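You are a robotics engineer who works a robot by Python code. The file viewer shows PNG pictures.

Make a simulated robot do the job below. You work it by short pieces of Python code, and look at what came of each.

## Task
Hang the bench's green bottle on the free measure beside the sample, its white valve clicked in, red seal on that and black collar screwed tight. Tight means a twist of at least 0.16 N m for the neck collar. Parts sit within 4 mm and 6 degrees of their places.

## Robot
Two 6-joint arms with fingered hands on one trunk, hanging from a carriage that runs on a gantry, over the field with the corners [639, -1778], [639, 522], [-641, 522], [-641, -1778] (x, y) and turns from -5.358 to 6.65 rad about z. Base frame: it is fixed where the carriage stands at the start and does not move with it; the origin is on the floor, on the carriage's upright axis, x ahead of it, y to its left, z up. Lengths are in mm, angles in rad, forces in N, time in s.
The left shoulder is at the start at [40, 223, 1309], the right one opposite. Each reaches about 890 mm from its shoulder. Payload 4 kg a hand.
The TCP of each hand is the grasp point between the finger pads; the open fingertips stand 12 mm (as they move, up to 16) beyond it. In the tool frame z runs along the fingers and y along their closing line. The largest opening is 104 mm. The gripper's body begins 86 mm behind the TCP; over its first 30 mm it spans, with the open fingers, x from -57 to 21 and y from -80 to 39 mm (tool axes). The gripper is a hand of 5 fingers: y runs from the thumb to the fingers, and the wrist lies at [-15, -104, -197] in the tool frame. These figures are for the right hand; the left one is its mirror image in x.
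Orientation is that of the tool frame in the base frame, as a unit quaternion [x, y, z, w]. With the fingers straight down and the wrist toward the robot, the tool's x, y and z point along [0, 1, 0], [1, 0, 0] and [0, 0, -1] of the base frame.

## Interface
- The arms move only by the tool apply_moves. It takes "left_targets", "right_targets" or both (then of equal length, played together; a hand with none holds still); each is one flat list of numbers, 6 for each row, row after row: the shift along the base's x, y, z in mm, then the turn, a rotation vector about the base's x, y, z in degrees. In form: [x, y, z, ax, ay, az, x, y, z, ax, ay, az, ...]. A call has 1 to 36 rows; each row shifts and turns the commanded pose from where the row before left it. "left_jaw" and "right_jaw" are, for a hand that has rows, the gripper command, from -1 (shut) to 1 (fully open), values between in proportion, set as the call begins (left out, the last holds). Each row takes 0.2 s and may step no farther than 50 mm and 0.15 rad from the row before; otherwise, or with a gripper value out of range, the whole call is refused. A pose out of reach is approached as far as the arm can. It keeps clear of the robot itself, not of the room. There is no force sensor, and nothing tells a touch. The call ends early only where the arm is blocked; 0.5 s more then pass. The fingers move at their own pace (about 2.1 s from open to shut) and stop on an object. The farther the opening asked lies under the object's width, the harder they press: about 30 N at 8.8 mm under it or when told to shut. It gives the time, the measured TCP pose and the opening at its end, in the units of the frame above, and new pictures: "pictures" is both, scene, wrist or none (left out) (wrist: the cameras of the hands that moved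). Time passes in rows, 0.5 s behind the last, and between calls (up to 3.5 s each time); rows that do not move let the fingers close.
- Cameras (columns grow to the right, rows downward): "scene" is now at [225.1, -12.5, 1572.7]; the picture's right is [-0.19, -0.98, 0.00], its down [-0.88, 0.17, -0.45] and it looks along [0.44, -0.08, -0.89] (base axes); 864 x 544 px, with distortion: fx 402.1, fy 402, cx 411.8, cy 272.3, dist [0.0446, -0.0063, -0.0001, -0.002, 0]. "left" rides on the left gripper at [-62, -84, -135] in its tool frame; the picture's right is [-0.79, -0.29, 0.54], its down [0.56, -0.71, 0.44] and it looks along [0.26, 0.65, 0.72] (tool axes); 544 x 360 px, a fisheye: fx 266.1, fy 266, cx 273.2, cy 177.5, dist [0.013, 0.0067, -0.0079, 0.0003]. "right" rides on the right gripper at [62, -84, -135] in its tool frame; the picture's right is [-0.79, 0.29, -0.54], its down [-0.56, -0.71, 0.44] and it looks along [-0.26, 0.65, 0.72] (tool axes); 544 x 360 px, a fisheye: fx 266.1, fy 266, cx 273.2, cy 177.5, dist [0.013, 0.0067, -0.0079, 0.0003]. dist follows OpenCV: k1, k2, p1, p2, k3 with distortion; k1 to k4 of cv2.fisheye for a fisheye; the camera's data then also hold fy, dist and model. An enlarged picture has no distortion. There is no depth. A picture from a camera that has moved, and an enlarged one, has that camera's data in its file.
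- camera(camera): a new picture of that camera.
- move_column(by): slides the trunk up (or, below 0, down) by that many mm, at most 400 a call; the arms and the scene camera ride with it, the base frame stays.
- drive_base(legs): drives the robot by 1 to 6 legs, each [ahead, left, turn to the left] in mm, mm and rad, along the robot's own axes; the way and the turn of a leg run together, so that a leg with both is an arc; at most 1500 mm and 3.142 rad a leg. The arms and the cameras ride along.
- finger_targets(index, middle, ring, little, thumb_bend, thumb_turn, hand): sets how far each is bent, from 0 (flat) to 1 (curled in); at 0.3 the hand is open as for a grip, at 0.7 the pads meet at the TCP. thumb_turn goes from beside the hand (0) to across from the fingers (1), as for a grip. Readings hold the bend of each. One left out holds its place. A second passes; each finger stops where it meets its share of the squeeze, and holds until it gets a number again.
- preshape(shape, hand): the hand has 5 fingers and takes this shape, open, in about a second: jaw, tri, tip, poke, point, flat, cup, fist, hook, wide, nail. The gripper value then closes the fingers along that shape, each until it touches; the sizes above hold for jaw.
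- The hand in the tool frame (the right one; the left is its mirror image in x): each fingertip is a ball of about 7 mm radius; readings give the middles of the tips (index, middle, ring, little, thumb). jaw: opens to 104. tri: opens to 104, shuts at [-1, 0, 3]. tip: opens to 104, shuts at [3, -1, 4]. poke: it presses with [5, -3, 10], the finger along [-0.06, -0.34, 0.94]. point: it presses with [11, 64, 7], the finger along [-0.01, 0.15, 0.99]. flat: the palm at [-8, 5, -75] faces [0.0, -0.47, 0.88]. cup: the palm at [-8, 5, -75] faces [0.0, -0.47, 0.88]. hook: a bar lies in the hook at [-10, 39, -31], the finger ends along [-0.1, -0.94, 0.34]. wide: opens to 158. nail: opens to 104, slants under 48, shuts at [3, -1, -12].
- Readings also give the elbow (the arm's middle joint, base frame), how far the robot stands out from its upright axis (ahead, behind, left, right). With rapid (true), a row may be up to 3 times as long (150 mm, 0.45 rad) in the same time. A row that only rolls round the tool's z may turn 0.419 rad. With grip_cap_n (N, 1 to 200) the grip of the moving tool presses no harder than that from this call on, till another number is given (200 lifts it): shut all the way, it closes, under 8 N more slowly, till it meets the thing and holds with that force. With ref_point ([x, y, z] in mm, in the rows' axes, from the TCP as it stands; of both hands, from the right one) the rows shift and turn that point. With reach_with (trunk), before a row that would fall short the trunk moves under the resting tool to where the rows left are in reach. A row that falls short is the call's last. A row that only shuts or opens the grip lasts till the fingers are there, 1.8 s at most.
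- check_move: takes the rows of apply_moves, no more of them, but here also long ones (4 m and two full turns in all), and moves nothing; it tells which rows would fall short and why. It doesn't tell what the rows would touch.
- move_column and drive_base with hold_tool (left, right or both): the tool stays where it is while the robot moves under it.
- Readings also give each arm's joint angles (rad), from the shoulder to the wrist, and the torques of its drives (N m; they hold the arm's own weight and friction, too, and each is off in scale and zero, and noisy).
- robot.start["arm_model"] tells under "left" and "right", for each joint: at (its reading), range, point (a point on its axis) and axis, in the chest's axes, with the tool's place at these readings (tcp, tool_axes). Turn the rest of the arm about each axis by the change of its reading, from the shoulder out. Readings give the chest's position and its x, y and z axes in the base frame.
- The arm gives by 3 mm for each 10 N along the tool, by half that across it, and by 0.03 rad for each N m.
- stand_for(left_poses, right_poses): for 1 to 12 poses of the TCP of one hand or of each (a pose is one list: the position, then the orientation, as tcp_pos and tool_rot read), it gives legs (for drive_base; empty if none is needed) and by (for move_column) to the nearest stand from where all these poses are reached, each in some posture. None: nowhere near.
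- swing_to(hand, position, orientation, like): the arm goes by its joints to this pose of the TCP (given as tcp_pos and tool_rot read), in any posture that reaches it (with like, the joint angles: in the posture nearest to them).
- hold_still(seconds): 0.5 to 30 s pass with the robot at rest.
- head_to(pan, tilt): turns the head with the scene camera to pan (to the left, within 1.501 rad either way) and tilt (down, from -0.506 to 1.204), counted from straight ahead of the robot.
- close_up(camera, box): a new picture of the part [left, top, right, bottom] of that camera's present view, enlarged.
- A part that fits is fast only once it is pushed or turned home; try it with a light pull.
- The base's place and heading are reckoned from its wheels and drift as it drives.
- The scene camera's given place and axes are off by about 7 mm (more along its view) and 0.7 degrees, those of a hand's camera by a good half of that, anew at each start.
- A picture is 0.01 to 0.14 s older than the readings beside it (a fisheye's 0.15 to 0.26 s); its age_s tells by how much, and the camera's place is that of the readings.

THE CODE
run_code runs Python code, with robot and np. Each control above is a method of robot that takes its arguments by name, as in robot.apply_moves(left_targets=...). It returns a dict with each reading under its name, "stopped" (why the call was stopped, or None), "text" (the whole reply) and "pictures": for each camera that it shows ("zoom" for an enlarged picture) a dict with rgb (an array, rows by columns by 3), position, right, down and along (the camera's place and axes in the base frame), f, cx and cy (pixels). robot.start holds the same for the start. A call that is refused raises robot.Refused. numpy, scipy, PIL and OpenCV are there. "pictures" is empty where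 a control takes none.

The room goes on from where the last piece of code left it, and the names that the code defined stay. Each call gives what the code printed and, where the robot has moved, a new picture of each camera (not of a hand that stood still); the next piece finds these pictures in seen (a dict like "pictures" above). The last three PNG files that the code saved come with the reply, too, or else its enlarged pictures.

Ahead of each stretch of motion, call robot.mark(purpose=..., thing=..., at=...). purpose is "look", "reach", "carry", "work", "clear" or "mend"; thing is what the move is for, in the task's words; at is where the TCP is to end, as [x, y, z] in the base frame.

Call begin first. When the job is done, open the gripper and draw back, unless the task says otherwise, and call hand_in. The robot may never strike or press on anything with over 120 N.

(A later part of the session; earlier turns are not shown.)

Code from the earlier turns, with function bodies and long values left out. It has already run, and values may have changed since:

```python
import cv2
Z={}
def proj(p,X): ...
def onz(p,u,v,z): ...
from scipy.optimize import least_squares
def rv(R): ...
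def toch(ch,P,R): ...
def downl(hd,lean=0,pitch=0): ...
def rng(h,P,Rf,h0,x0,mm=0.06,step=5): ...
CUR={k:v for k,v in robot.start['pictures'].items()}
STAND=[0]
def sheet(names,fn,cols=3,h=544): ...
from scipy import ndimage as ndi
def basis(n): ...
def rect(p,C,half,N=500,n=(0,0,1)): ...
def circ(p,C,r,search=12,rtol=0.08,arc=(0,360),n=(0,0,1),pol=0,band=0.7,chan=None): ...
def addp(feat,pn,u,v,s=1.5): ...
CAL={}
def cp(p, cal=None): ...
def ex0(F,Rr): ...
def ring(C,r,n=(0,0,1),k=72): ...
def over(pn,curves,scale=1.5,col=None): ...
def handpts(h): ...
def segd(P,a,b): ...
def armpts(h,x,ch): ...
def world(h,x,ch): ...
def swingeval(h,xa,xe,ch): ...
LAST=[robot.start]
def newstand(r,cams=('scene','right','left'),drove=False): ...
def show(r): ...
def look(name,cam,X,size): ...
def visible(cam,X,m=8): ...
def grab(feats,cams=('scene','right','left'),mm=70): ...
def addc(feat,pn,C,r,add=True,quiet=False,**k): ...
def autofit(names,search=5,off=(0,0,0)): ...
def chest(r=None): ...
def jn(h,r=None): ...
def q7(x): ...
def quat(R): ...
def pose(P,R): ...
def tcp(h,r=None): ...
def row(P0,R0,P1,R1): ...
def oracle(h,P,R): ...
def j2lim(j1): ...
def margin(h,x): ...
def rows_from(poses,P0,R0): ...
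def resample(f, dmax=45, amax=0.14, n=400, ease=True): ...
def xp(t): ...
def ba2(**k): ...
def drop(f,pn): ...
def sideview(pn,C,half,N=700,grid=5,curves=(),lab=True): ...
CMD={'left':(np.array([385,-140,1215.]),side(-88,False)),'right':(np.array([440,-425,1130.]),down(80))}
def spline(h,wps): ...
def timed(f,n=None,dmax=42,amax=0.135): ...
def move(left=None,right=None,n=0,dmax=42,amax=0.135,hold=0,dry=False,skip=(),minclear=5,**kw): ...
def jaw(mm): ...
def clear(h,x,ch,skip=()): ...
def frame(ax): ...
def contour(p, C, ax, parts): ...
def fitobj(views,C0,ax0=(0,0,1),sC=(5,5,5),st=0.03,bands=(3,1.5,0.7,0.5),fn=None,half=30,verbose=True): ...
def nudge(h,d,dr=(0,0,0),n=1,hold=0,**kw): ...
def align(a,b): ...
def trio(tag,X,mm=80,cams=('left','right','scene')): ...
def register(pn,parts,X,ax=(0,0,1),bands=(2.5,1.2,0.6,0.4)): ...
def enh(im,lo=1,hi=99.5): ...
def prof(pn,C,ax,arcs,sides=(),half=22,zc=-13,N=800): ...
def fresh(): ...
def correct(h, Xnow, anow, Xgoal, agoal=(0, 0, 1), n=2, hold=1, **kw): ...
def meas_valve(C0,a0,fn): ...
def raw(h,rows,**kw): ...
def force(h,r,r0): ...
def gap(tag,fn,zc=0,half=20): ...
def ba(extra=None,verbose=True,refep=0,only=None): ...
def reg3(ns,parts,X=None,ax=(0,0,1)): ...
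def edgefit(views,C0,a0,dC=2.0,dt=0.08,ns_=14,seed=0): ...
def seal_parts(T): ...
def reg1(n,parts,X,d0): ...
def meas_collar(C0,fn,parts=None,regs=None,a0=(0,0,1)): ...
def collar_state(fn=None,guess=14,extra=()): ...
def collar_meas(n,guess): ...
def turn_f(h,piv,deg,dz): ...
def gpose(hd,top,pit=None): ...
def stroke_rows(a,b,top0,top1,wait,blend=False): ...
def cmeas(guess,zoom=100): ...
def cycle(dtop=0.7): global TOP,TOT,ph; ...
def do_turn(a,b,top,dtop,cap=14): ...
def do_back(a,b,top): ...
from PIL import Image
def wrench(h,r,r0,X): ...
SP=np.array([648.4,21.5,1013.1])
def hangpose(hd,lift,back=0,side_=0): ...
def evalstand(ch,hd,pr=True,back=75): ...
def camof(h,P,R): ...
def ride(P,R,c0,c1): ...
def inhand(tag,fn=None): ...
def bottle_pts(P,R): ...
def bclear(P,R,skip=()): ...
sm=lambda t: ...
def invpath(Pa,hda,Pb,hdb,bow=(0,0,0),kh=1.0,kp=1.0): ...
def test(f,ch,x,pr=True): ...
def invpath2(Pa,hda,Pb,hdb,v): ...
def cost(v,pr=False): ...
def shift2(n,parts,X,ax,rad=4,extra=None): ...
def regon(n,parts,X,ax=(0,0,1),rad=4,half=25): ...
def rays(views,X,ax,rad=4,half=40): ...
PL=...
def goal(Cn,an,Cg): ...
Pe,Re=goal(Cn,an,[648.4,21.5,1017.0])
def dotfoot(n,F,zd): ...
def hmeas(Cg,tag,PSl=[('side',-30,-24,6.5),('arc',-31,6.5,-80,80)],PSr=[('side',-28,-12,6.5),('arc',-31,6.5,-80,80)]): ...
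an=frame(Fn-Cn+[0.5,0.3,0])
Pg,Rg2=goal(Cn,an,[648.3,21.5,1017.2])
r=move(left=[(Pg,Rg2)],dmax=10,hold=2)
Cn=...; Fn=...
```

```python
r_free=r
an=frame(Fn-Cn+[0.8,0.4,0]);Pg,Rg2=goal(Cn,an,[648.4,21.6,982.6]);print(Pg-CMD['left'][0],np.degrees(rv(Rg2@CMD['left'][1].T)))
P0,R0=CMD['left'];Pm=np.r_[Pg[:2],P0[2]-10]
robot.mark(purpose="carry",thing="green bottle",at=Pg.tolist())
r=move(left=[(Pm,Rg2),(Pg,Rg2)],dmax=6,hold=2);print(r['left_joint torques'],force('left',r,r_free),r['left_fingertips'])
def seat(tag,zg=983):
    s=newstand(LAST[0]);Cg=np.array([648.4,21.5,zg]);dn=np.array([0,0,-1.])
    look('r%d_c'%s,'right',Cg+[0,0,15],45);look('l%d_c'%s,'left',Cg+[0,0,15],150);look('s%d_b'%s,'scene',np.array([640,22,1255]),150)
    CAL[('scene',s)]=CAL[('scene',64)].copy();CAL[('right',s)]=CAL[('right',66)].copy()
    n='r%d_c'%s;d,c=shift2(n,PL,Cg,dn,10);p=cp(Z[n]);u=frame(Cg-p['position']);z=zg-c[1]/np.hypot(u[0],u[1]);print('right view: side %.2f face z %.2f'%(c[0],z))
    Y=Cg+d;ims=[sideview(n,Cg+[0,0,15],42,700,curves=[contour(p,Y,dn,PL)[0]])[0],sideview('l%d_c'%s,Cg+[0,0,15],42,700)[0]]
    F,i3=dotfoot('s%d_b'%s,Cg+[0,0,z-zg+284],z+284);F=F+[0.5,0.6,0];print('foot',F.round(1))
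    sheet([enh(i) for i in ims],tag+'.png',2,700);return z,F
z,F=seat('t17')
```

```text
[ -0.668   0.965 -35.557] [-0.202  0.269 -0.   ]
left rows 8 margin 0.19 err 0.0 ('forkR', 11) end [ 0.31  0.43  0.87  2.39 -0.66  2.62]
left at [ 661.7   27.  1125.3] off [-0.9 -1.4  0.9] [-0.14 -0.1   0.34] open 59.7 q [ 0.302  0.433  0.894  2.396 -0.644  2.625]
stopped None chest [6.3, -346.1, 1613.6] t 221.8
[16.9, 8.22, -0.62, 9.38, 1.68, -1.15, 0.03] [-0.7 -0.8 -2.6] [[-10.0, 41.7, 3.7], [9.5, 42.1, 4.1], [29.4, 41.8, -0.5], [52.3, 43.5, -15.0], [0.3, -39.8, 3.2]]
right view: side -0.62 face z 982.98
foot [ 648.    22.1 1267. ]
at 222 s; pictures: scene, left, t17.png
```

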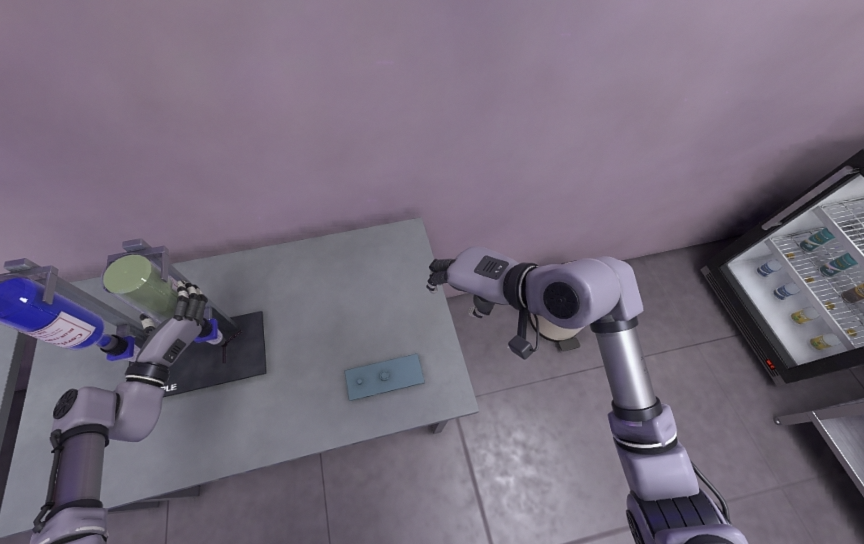

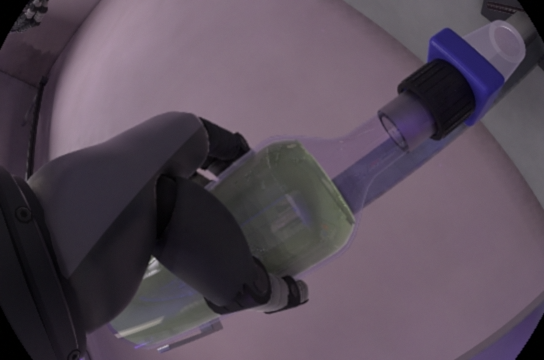

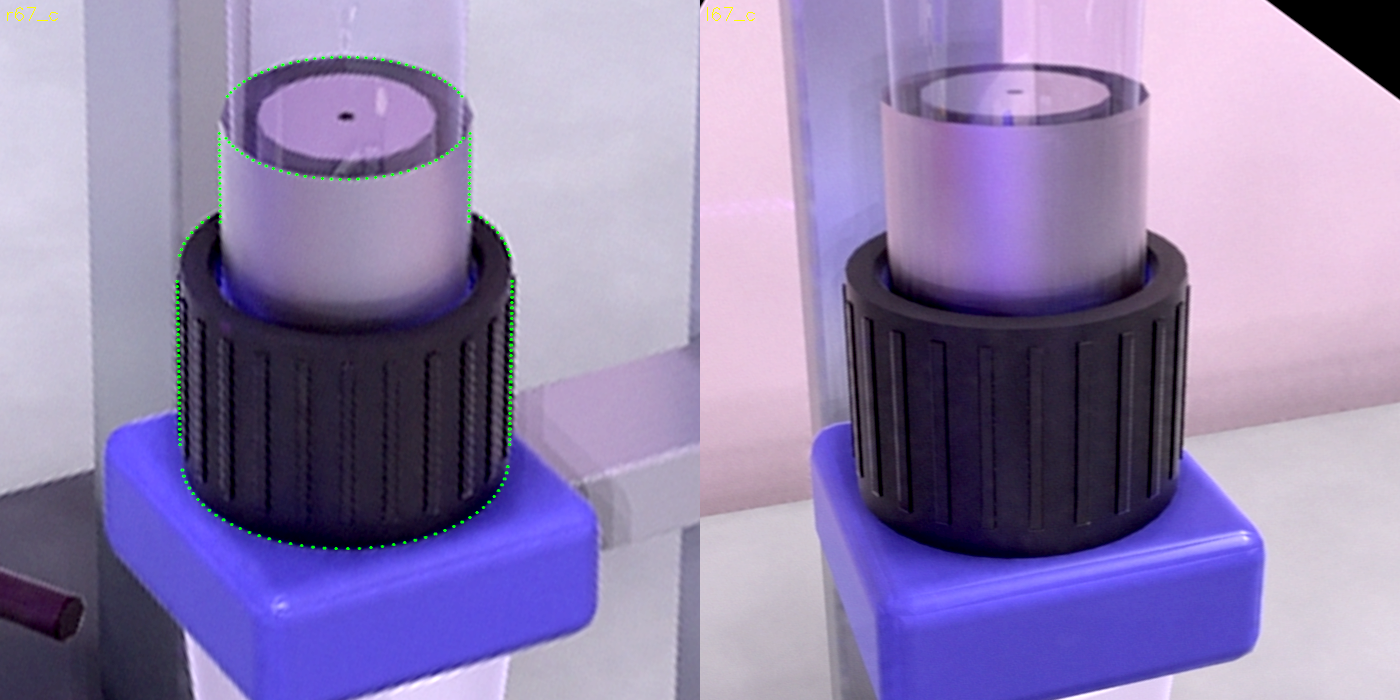

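```python
r_low=r;Pseat=CMD['left'][0].copy()
robot.mark(purpose="work",thing="green bottle",at=(Pseat-[0,0,7]).tolist())
r=raw('left',[0,0,-2,0,0,0, 0,0,-2.5,0,0,0, 0,0,-2.5,0,0,0]+[0]*12);print(force('left',r,r_low),r['left_fingertips'])
z,F=seat('t18')
```

```text
left at [ 662.9   28.1 1124.1] off [ 0.3 -0.3  6.7] [-0.78 -0.19  0.18] open 59.9 stopped None tq [10.25, 6.75, -0.97, 3.64, -0.02, 0.69, 0.23] t 223.3
[  3.4   1.4 -14. ] [[-10.0, 41.7, 3.7], [10.2, 42.0, 2.3], [29.4, 41.8, -0.5], [52.3, 43.5, -15.0], [1.1, -40.0, 2.8]]
right view: side -0.42 face z 983.40
foot [ 650.3   21.7 1267.4]
at 223 s; pictures: scene, t18.png
```

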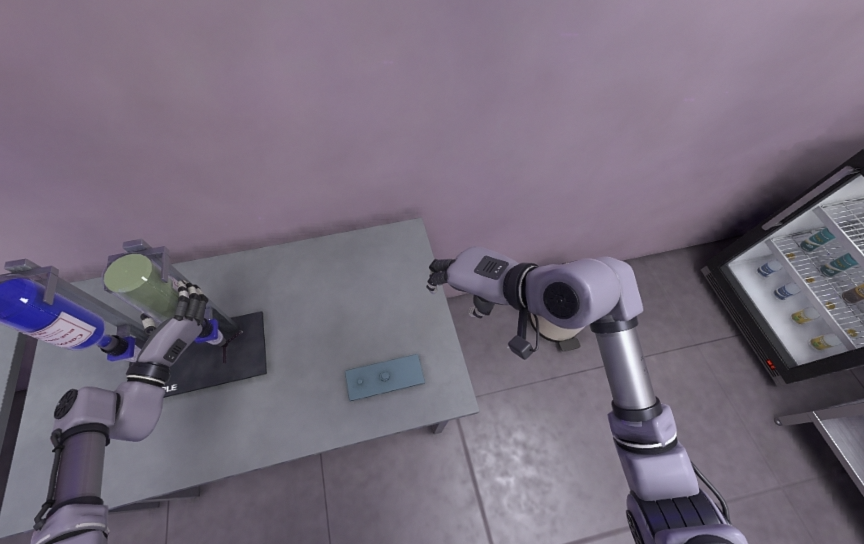

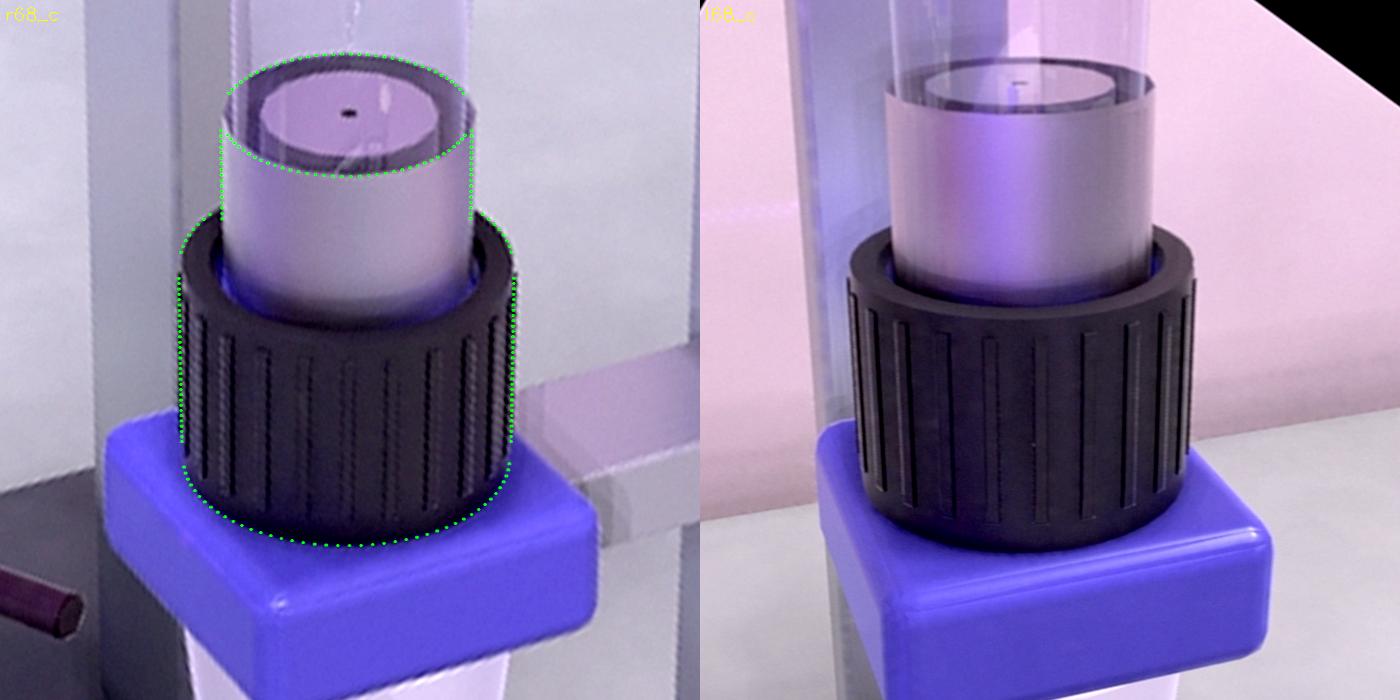

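```python
s=STAND[0];SS=np.array([649.5,201.5,983.])
look('r%d_s'%s,'right',SS+[0,0,10],40);look('r%d_g'%s,'right',np.array([648.4,21.5,983.])+[0,0,10],48)
def rect(n,X,half=45,N=900):
    return sideview(n,X,half,N)
ims=[]
for n,X in (('r%d_g'%s,np.array([648.4,21.5,982.1])),('r%d_s'%s,SS-[0,0,0.9])):
    im,vp=rect(n,X+[0,0,10]);ims.append(enh(im));globals()['vp_'+n[-1]]=vp
sheet(ims,'t19a.png',2,900)
```

```text
at 223 s; pictures: t19a.png
```

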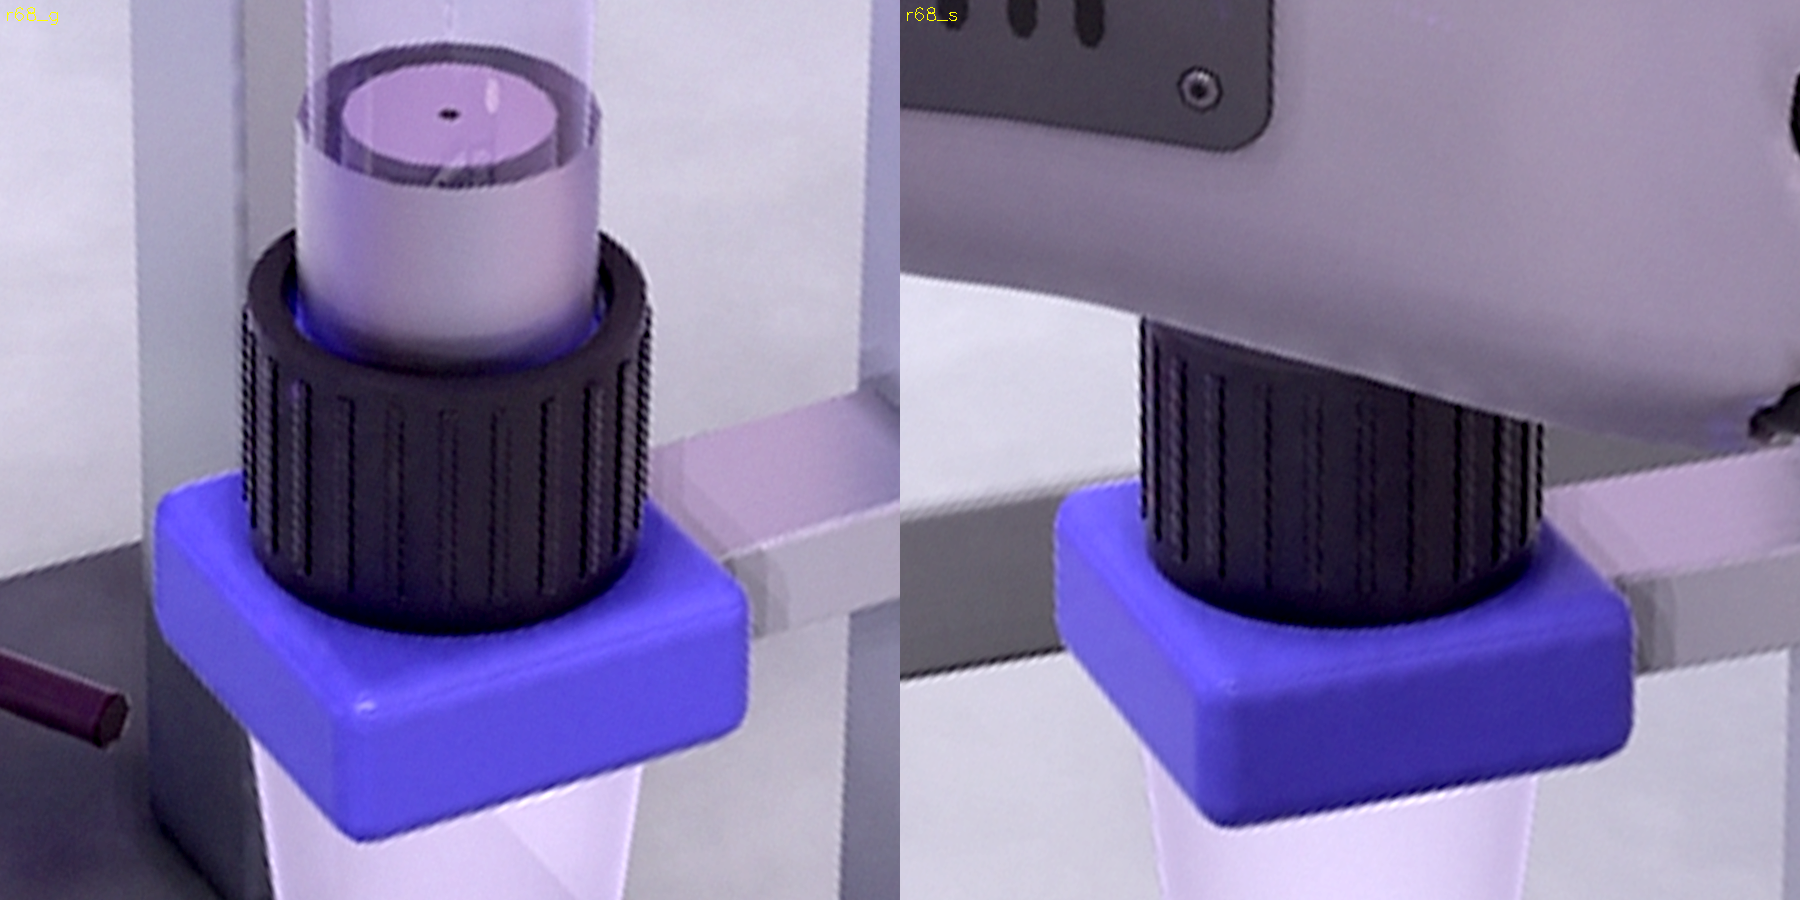

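```python
robot.mark(purpose="work",thing="green bottle",at=(Pseat-[0,0,13]).tolist())
r=raw('left',[0,0,-3,0,0,0, 0,0,-3,0,0,0]+[0]*12);print(force('left',r,r_low),r['left_fingertips'])
z,F=seat('t20')
```

```text
left at [ 664.2   27.5 1122.1] off [ 1.6 -0.9 10.7] [-0.71 -0.67  0.17] open 61.2 stopped None tq [7.61, 6.08, -0.85, -0.09, -0.88, 1.9, 0.48] t 224.5
[  7.9   2.6 -22.5] [[-9.1, 40.8, 3.5], [10.2, 40.6, 4.4], [29.4, 41.8, -0.5], [51.8, 43.2, -14.4], [4.0, -41.2, 3.0]]
right view: side -1.14 face z 982.03
foot [ 651.4   23.2 1266. ]
at 225 s; pictures: scene, t20.png
```

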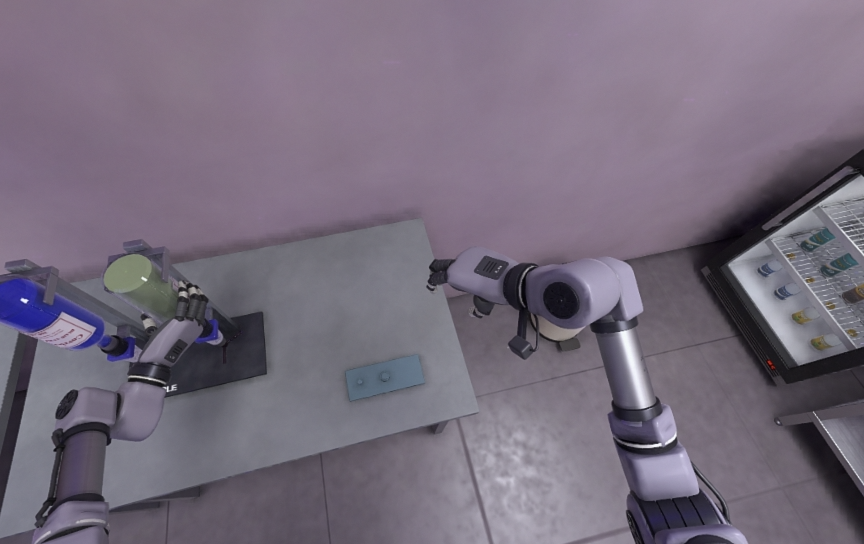

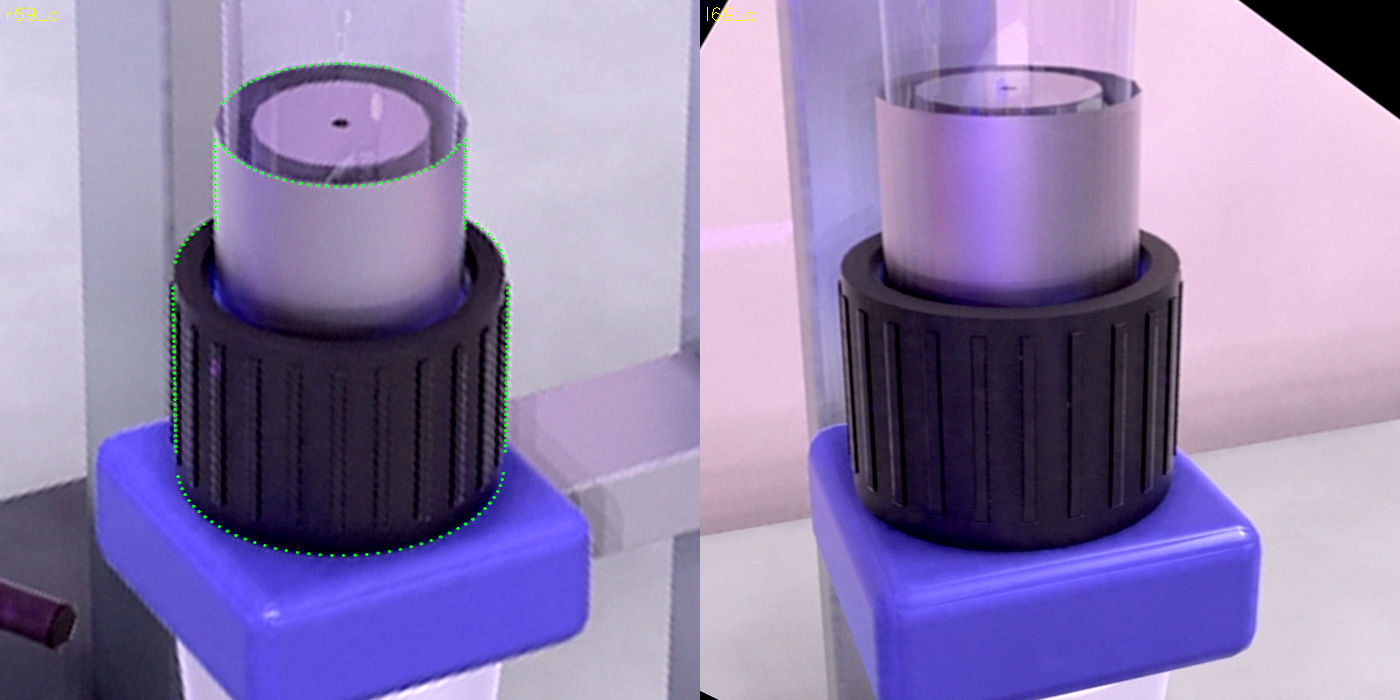

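```python
from scipy.spatial import ConvexHull
from scipy.optimize import minimize
def blockpts(p,B,a,h,rho,n=12):
    # outline of a rounded box whose top centre is B: points and tangents
    V=np.array([[sx*(a-rho),sy*(a-rho),zz] for sx in(-1,1) for sy in(-1,1) for zz in(-rho,-h+rho)])+B;uv=proj(p,V);H=ConvexHull(uv).vertices;X=[];T=[];c=V.mean(0)
    for i,j in zip(H,np.roll(H,-1)):
        t=frame(V[j]-V[i]);nn=frame(np.cross(t,V[i]-p['position']));nn*=np.sign(nn@(V[i]-c))
        for u in np.linspace(0.1,0.9,n): X.append(V[i]+(V[j]-V[i])*u+rho*nn);T.append(t)
    return np.array(X),np.array(T)
def blue(n):
    f=Z[n]['rgb'].astype(np.float32)+3;return ndi.gaussian_filter(f[...,2]-f[...,1]*1.0,1.0)
def edgeobs(n,X,T,band,bl):
    p=cp(Z[n]);a=proj(p,X);t=proj(p,X+0.05*T)-a;t/=np.linalg.norm(t,axis=1)[:,None];nn=np.c_[-t[:,1],t[:,0]];nn*=np.sign(((a-a.mean(0))*nn).sum(1))[:,None]
    sc=p['f']/np.linalg.norm(X-p['position'],axis=1);o=np.linspace(-band,band,81);S=a[:,None]+(o[None]*sc[:,None])[...,None]*nn[:,None]
    g=ndi.map_coordinates(bl,[S[...,1],S[...,0]],order=1,cval=np.nan);d=-np.gradient(ndi.gaussian_filter1d(g,1.5,axis=1),axis=1);j=np.nan_to_num(d,nan=-9).argmax(1)
    ok=(g[:,:12].mean(1)>45)&(g[:,-12:].mean(1)<32)&np.isfinite(g).all(1);return S[np.arange(len(j)),j],nn,sc,ok
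def fitblock(ns,B,g0,free_g=False,bands=(4,2)):
    x=np.r_[np.zeros(3),g0];BL={n:blue(n) for n in ns}
    for band in bands:
        E={n:edgeobs(n,*blockpts(cp(Z[n]),B+x[:3],*x[3:]),band,BL[n]) for n in ns}
        def res(x):
            o=[x[:3]/20,(x[3:]-g0)/(20 if free_g else 0.001)]
            for n in ns:
                p=cp(Z[n]);e,nn,sc,ok=E[n];o.append((((proj(p,blockpts(p,B+x[:3],*x[3:])[0])-e)*nn).sum(1)/sc)[ok])
            return np.concatenate(o)
        so=least_squares(res,x,loss='soft_l1',f_scale=0.3);x=so.x
    print(ns,'B',(B+x[:3]).round(2),'a,h,rho',x[3:].round(2),'res %.2f'%np.median(np.abs(so.fun[6:])),[int(E[n][3].sum()) for n in ns]);return B+x[:3],x[3:]
for n in ('s62_sp','r62_sp','l62_sp'): regon(n,[('side',-28,-10,6.5),('arc',0,3.7,100,260),('arc',-31,6.5,-80,80)],SP)
B0,G0=fitblock(['s62_sp','r62_sp','l62_sp'],SP-[0,0,31],np.array([23,18,3.]),True)
sheet([sideview(n,B0,45,600,curves=[blockpts(cp(Z[n]),B0,*G0)[0]])[0] for n in ('s62_sp','r62_sp','l62_sp')],'t21a.png',3,600)
```

```text
reg s62_sp [-0.02 -0.98]
reg r62_sp [0.22 0.62]
reg l62_sp [-0.3  -0.78]
['s62_sp', 'r62_sp', 'l62_sp'] B [648.28  21.48 981.94] a,h,rho [23.83 19.12  5.29] res 0.12 [72, 65, 63]
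at 225 s; pictures: t21a.png
```

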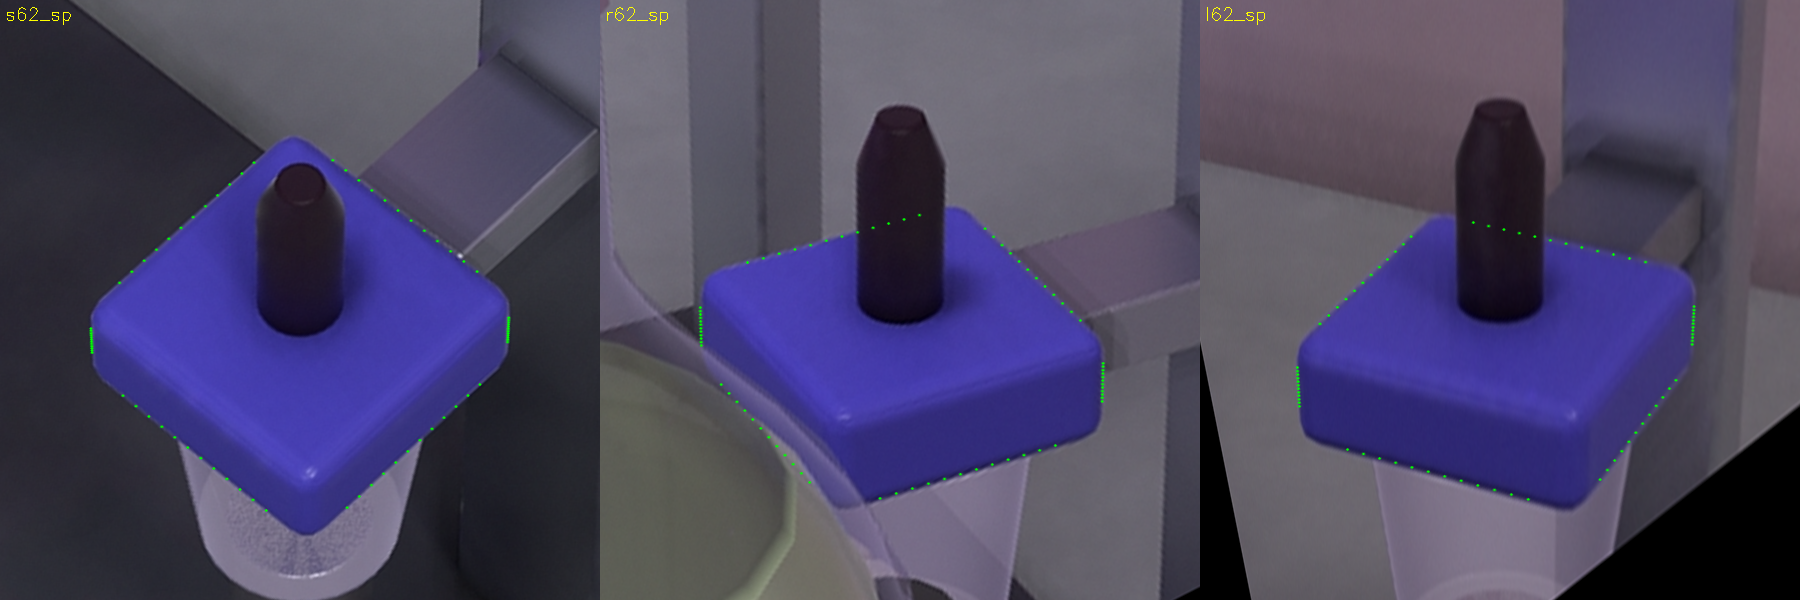

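```python
def regblock(n,B):
    k=(Z[n]['cam'],Z[n]['stand']);CAL[k]=np.zeros(6)
    Bn,_=fitblock([n],B,G0,bands=(6,3,1.5));q=cp(Z[n]);d=B-Bn;u=frame(B-q['position']);d-=u*(d@u);CAL[k]=np.r_[np.stack([q['right'],q['down'],q['along']])@d,0,0,0]
PF=[('side',-24,-10,20.2),('arc',0,19.8,-55,55)]
def gap(B,tag,cams=('left','right')):
    s=STAND[0];ims=[];ns=[]
    for c in cams:
        n='%s%d_%s'%(c[0],s,tag);d=np.linalg.norm(B-CUR[c]['position']);look(n,c,B+[0,0,5],max(40,CUR[c]['f']*110/d));regblock(n,B);ns.append(n)
        d,cc=shift2(n,PF,B,np.array([0,0,-1.]),3);u=frame(B-cp(Z[n])['position']);print(n,'side %.2f up %.2f'%(cc[0],-cc[1]/np.hypot(u[0],u[1])))
        ims.append(sideview(n,B,42,600,curves=[blockpts(cp(Z[n]),B,*G0)[0],contour(cp(Z[n]),B+d,np.array([0,0,-1.]),PF)[0]])[0])
    if len(ns)>1: Y,_=rays([(n,PF) for n in ns],B,np.array([0,0,-1.]),rad=3);print('face against block',(Y-B).round(2))
    return ims
ims=gap(B0,'g');ims+=gap(B0+[0,180,0],'s',('right',))
sheet(ims,'t22a.png',3,600)
```

```text
['l69_g'] B [650.57  24.54 981.48] a,h,rho [23.83 19.12  5.29] res 0.18 [33]
l69_g side -0.86 up 0.07
['r69_g'] B [648.25  23.18 978.76] a,h,rho [23.83 19.12  5.29] res 0.05 [55]
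r69_g side -0.26 up 0.50
at [648.45  22.3  982.  ] miss [0.06, 0.06]
face against block [0.16 0.82 0.06]
['r69_s'] B [648.89 205.23 977.75] a,h,rho [23.83 19.12  5.29] res 0.06 [51]
r69_s side 0.14 up 0.07
at 225 s; pictures: t22a.png
```

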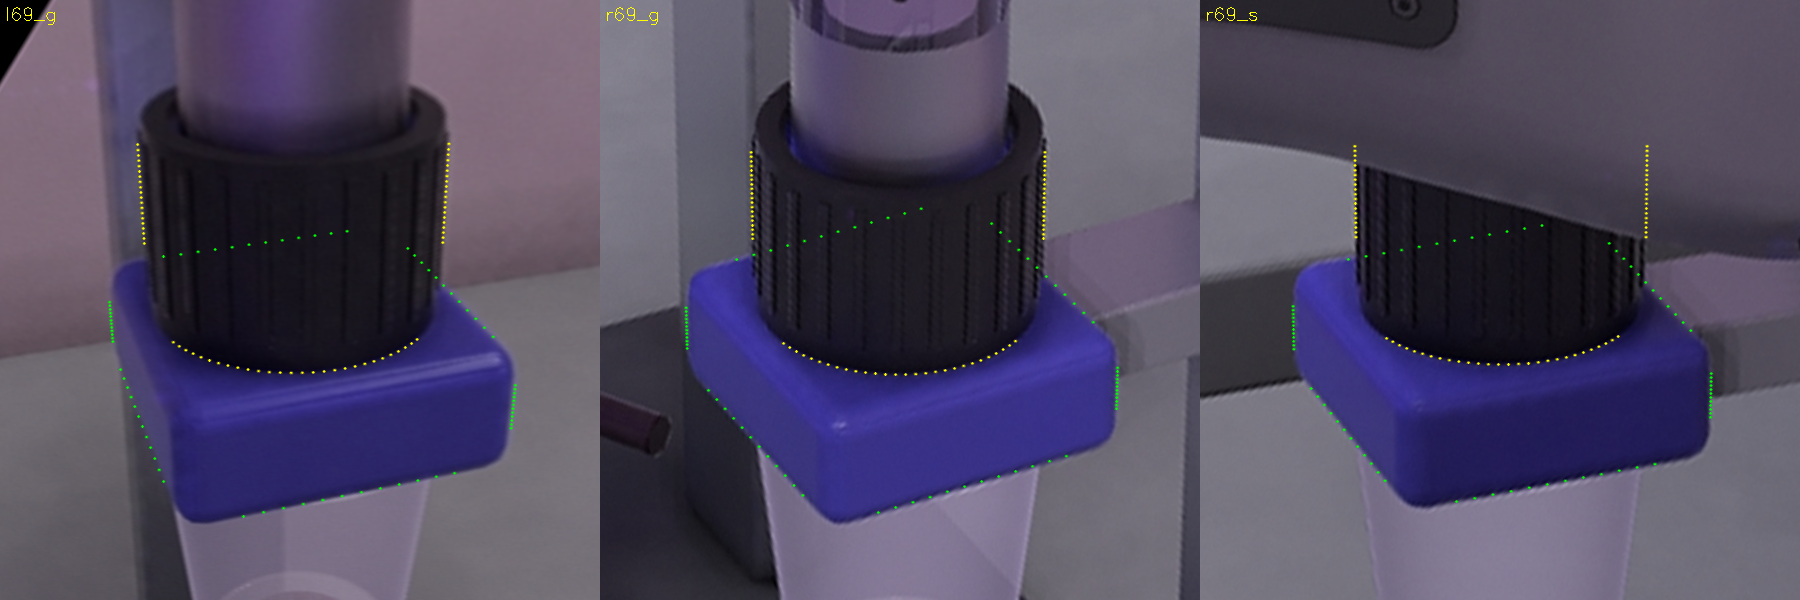

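```python
P0,R0=CMD['left'];Pn=P0+[0,0,8.5];Pend=Pn-115*R0[:,2]+[0,-5,10]
CMD['left']=(Pn,R0);move(left=[(Pn-55*R0[:,2],R0),(Pend,R0)],dry=True,dmax=25);CMD['left']=(P0,R0)
robot.mark(purpose="clear",thing="green bottle",at=Pend.tolist())
r=raw('left',[0,0,4.5,0,0,0, 0,0,4,0,0,0]);print(force('left',r,r_low))
r=raw('left',[0]*6,left_jaw=1);print(r['left_fingertips'],r['left_opening'])
s=newstand(r);look('s%d_b'%s,'scene',np.array([640,22,1200]),150);Image.fromarray(enh(Z['s%d_b'%s]['rgb'])).save('t23a.png')
```

```text
left rows 7 margin 0.31 err 0.0 ('post', 34) end [-0.12  0.49  1.43  2.55 -0.43  2.59]
NOT RUN
left at [ 663.7   28.5 1123.4] off [1.1 0.1 3.5] [-0.22 -0.11  0.26] open 62.5 stopped None tq [11.45, 7.92, -0.93, 4.74, 0.67, 0.12, 0.36] t 225.4
[-0.   1.8 -9.2]
left at [ 662.    28.1 1119.6] off [-0.6 -0.3 -0.3] [-0.19  0.22  0.34] open 101.6 stopped None tq [13.41, 6.46, -0.51, 5.8, 0.99, -0.59, 0.19] t 227.8
[[-10.8, 59.3, 2.6], [10.8, 59.1, 4.3], [31.0, 58.6, -0.5], [55.4, 54.0, -17.9], [0.3, -60.2, 2.5]] 101.6
at 228 s; pictures: scene, left, t23a.png
```

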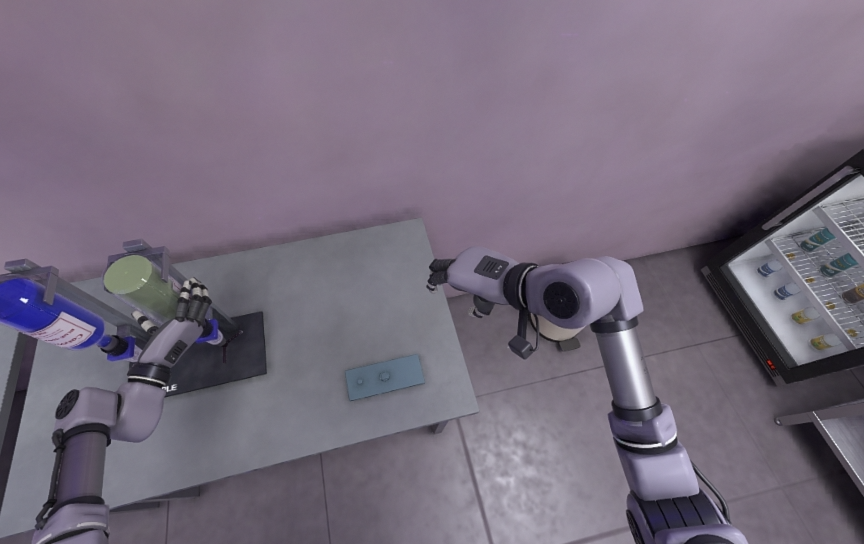

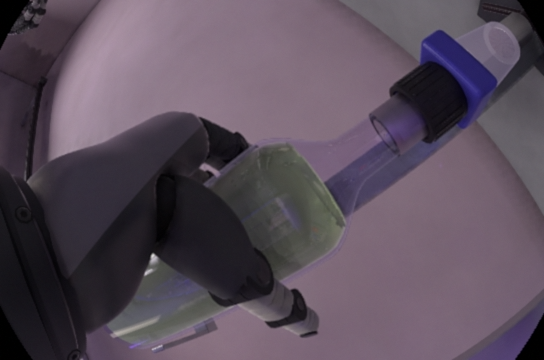

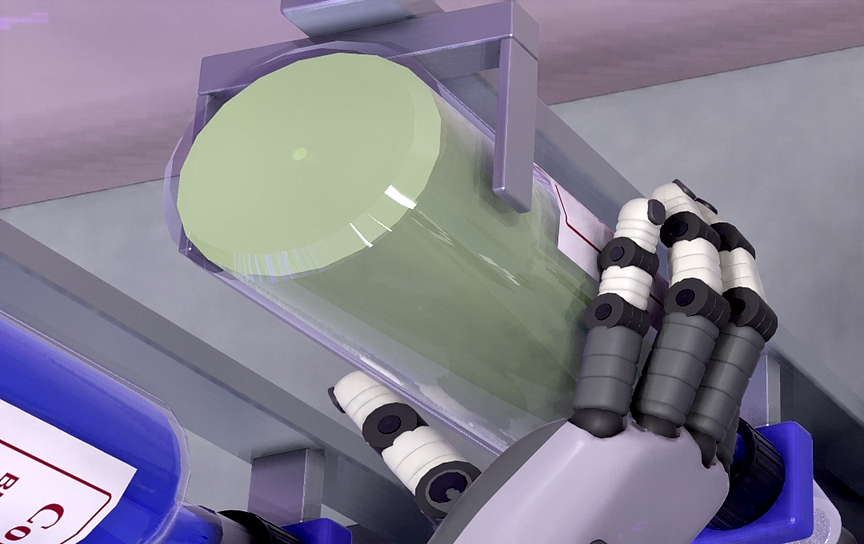

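```python
P0,R0=CMD['left'];Pend=P0-130*R0[:,2]+[0,0,15]
robot.mark(purpose="clear",thing="green bottle",at=Pend.tolist())
r=move(left=[(P0-55*R0[:,2],R0),(Pend,R0)],dmax=25,hold=1)
s=newstand(r)
ims=gap(B0,'g');ims+=gap(B0+[0,180,0],'s',('right',))
look('s%d_b'%s,'scene',np.array([640,22,1255]),150);CAL[('scene',s)]=CAL[('scene',64)].copy()
F,i3=dotfoot('s%d_b'%s,B0+[0,0,284],B0[2]+284);print('foot',(F+[0.5,0.6,0]).round(1))
p=cp(Z['s%d_b'%s])
sheet(ims,'t24a.png',3,600)
z1=robot.close_up(camera='scene',box=[0,225,300,415])['pictures']['zoom'];z2=robot.close_up(camera='right',box=[80,0,280,170])['pictures']['zoom']
sheet([z1['rgb'],z2['rgb']],'t24b.png',2,600)
```

```text
left rows 7 margin 0.26 err 0.0 ('post', 35) end [-0.17  0.51  1.48  2.6  -0.42  2.56]
left at [ 539.   -10.2 1136.2] off [ 0.7 -0.6 -0.4] [-0.2   0.31  0.36] open 101.6 q [-0.168  0.511  1.482  2.601 -0.407  2.564]
stopped None chest [5.4, -345.8, 1613.4] t 229.5
['l71_g'] B [649.59  23.48 981.93] a,h,rho [23.83 19.12  5.29] res 0.11 [60]
l71_g side -0.78 up 0.28
['r71_g'] B [648.77  23.07 978.43] a,h,rho [23.83 19.12  5.29] res 0.05 [53]
r71_g side -0.34 up 0.36
at [648.29  22.19 982.08] miss [0.16, 0.15]
face against block [0.   0.71 0.14]
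['r71_s'] B [648.68 203.58 978.38] a,h,rho [23.83 19.12  5.29] res 0.07 [28]
r71_s side -3.22 up 2.22
foot [ 648.6   22.5 1265.9]
at 230 s; pictures: scene, left, t24a.png, t24b.png
```

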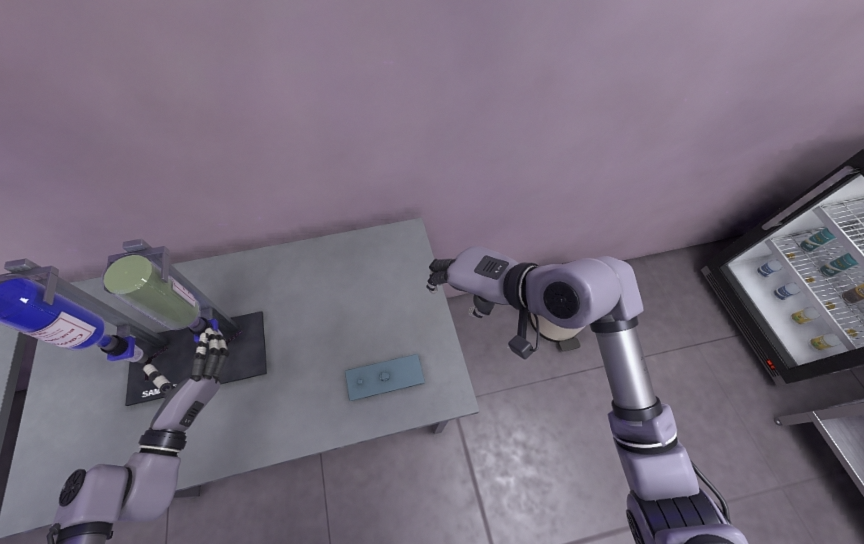

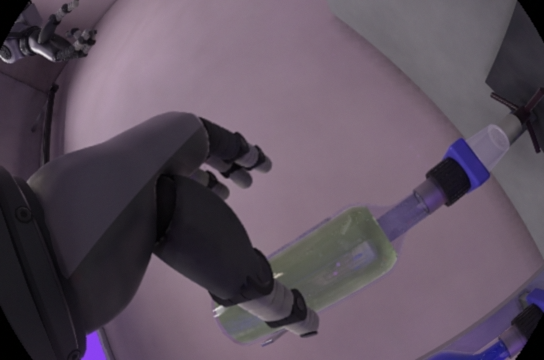

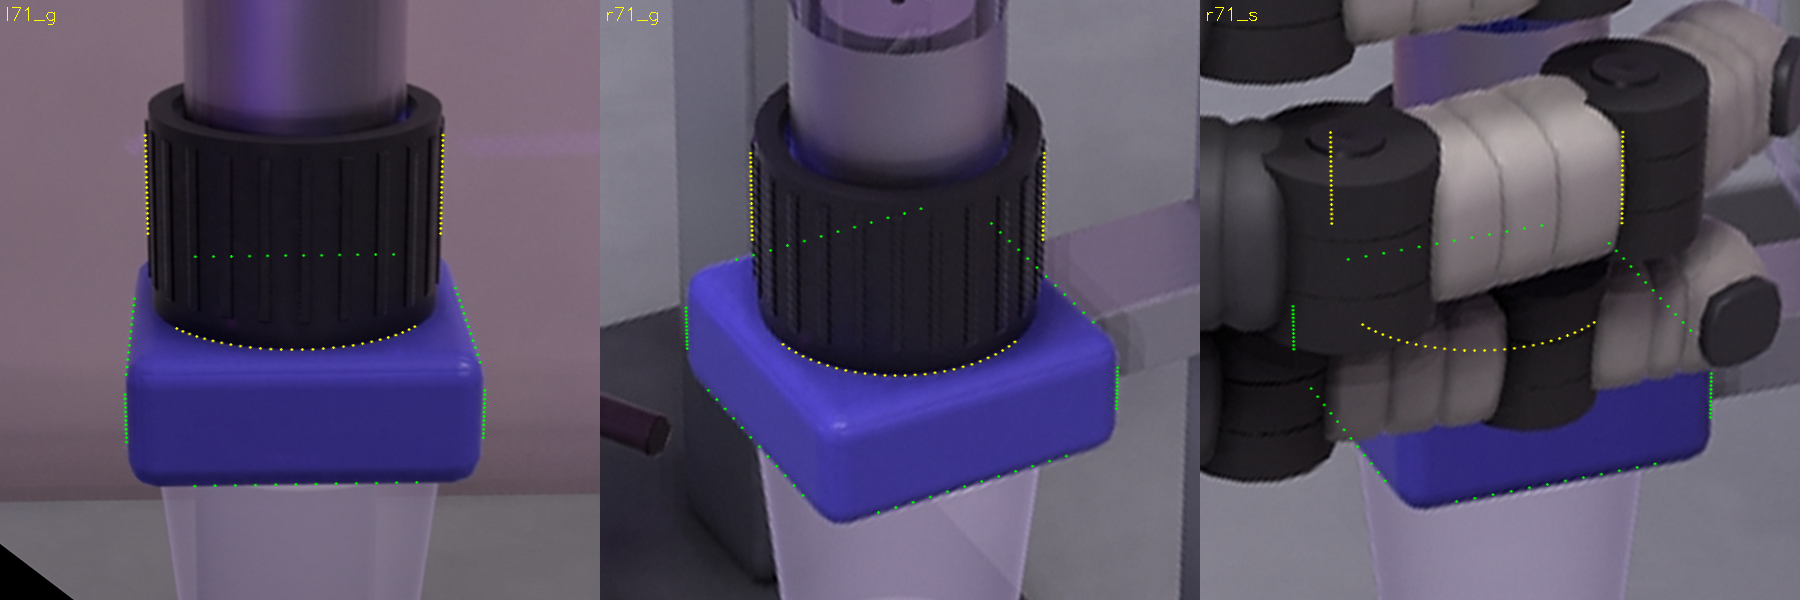

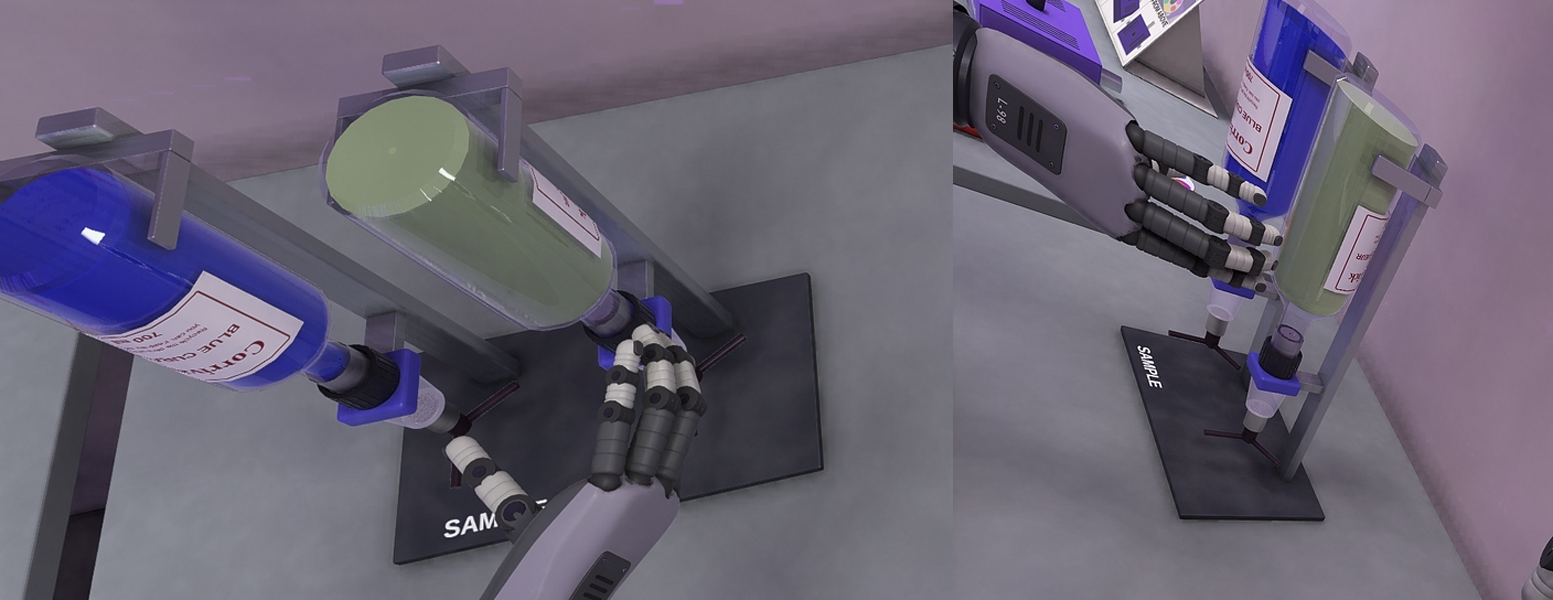

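Request:
hand_in()

```text
Handed in.
```

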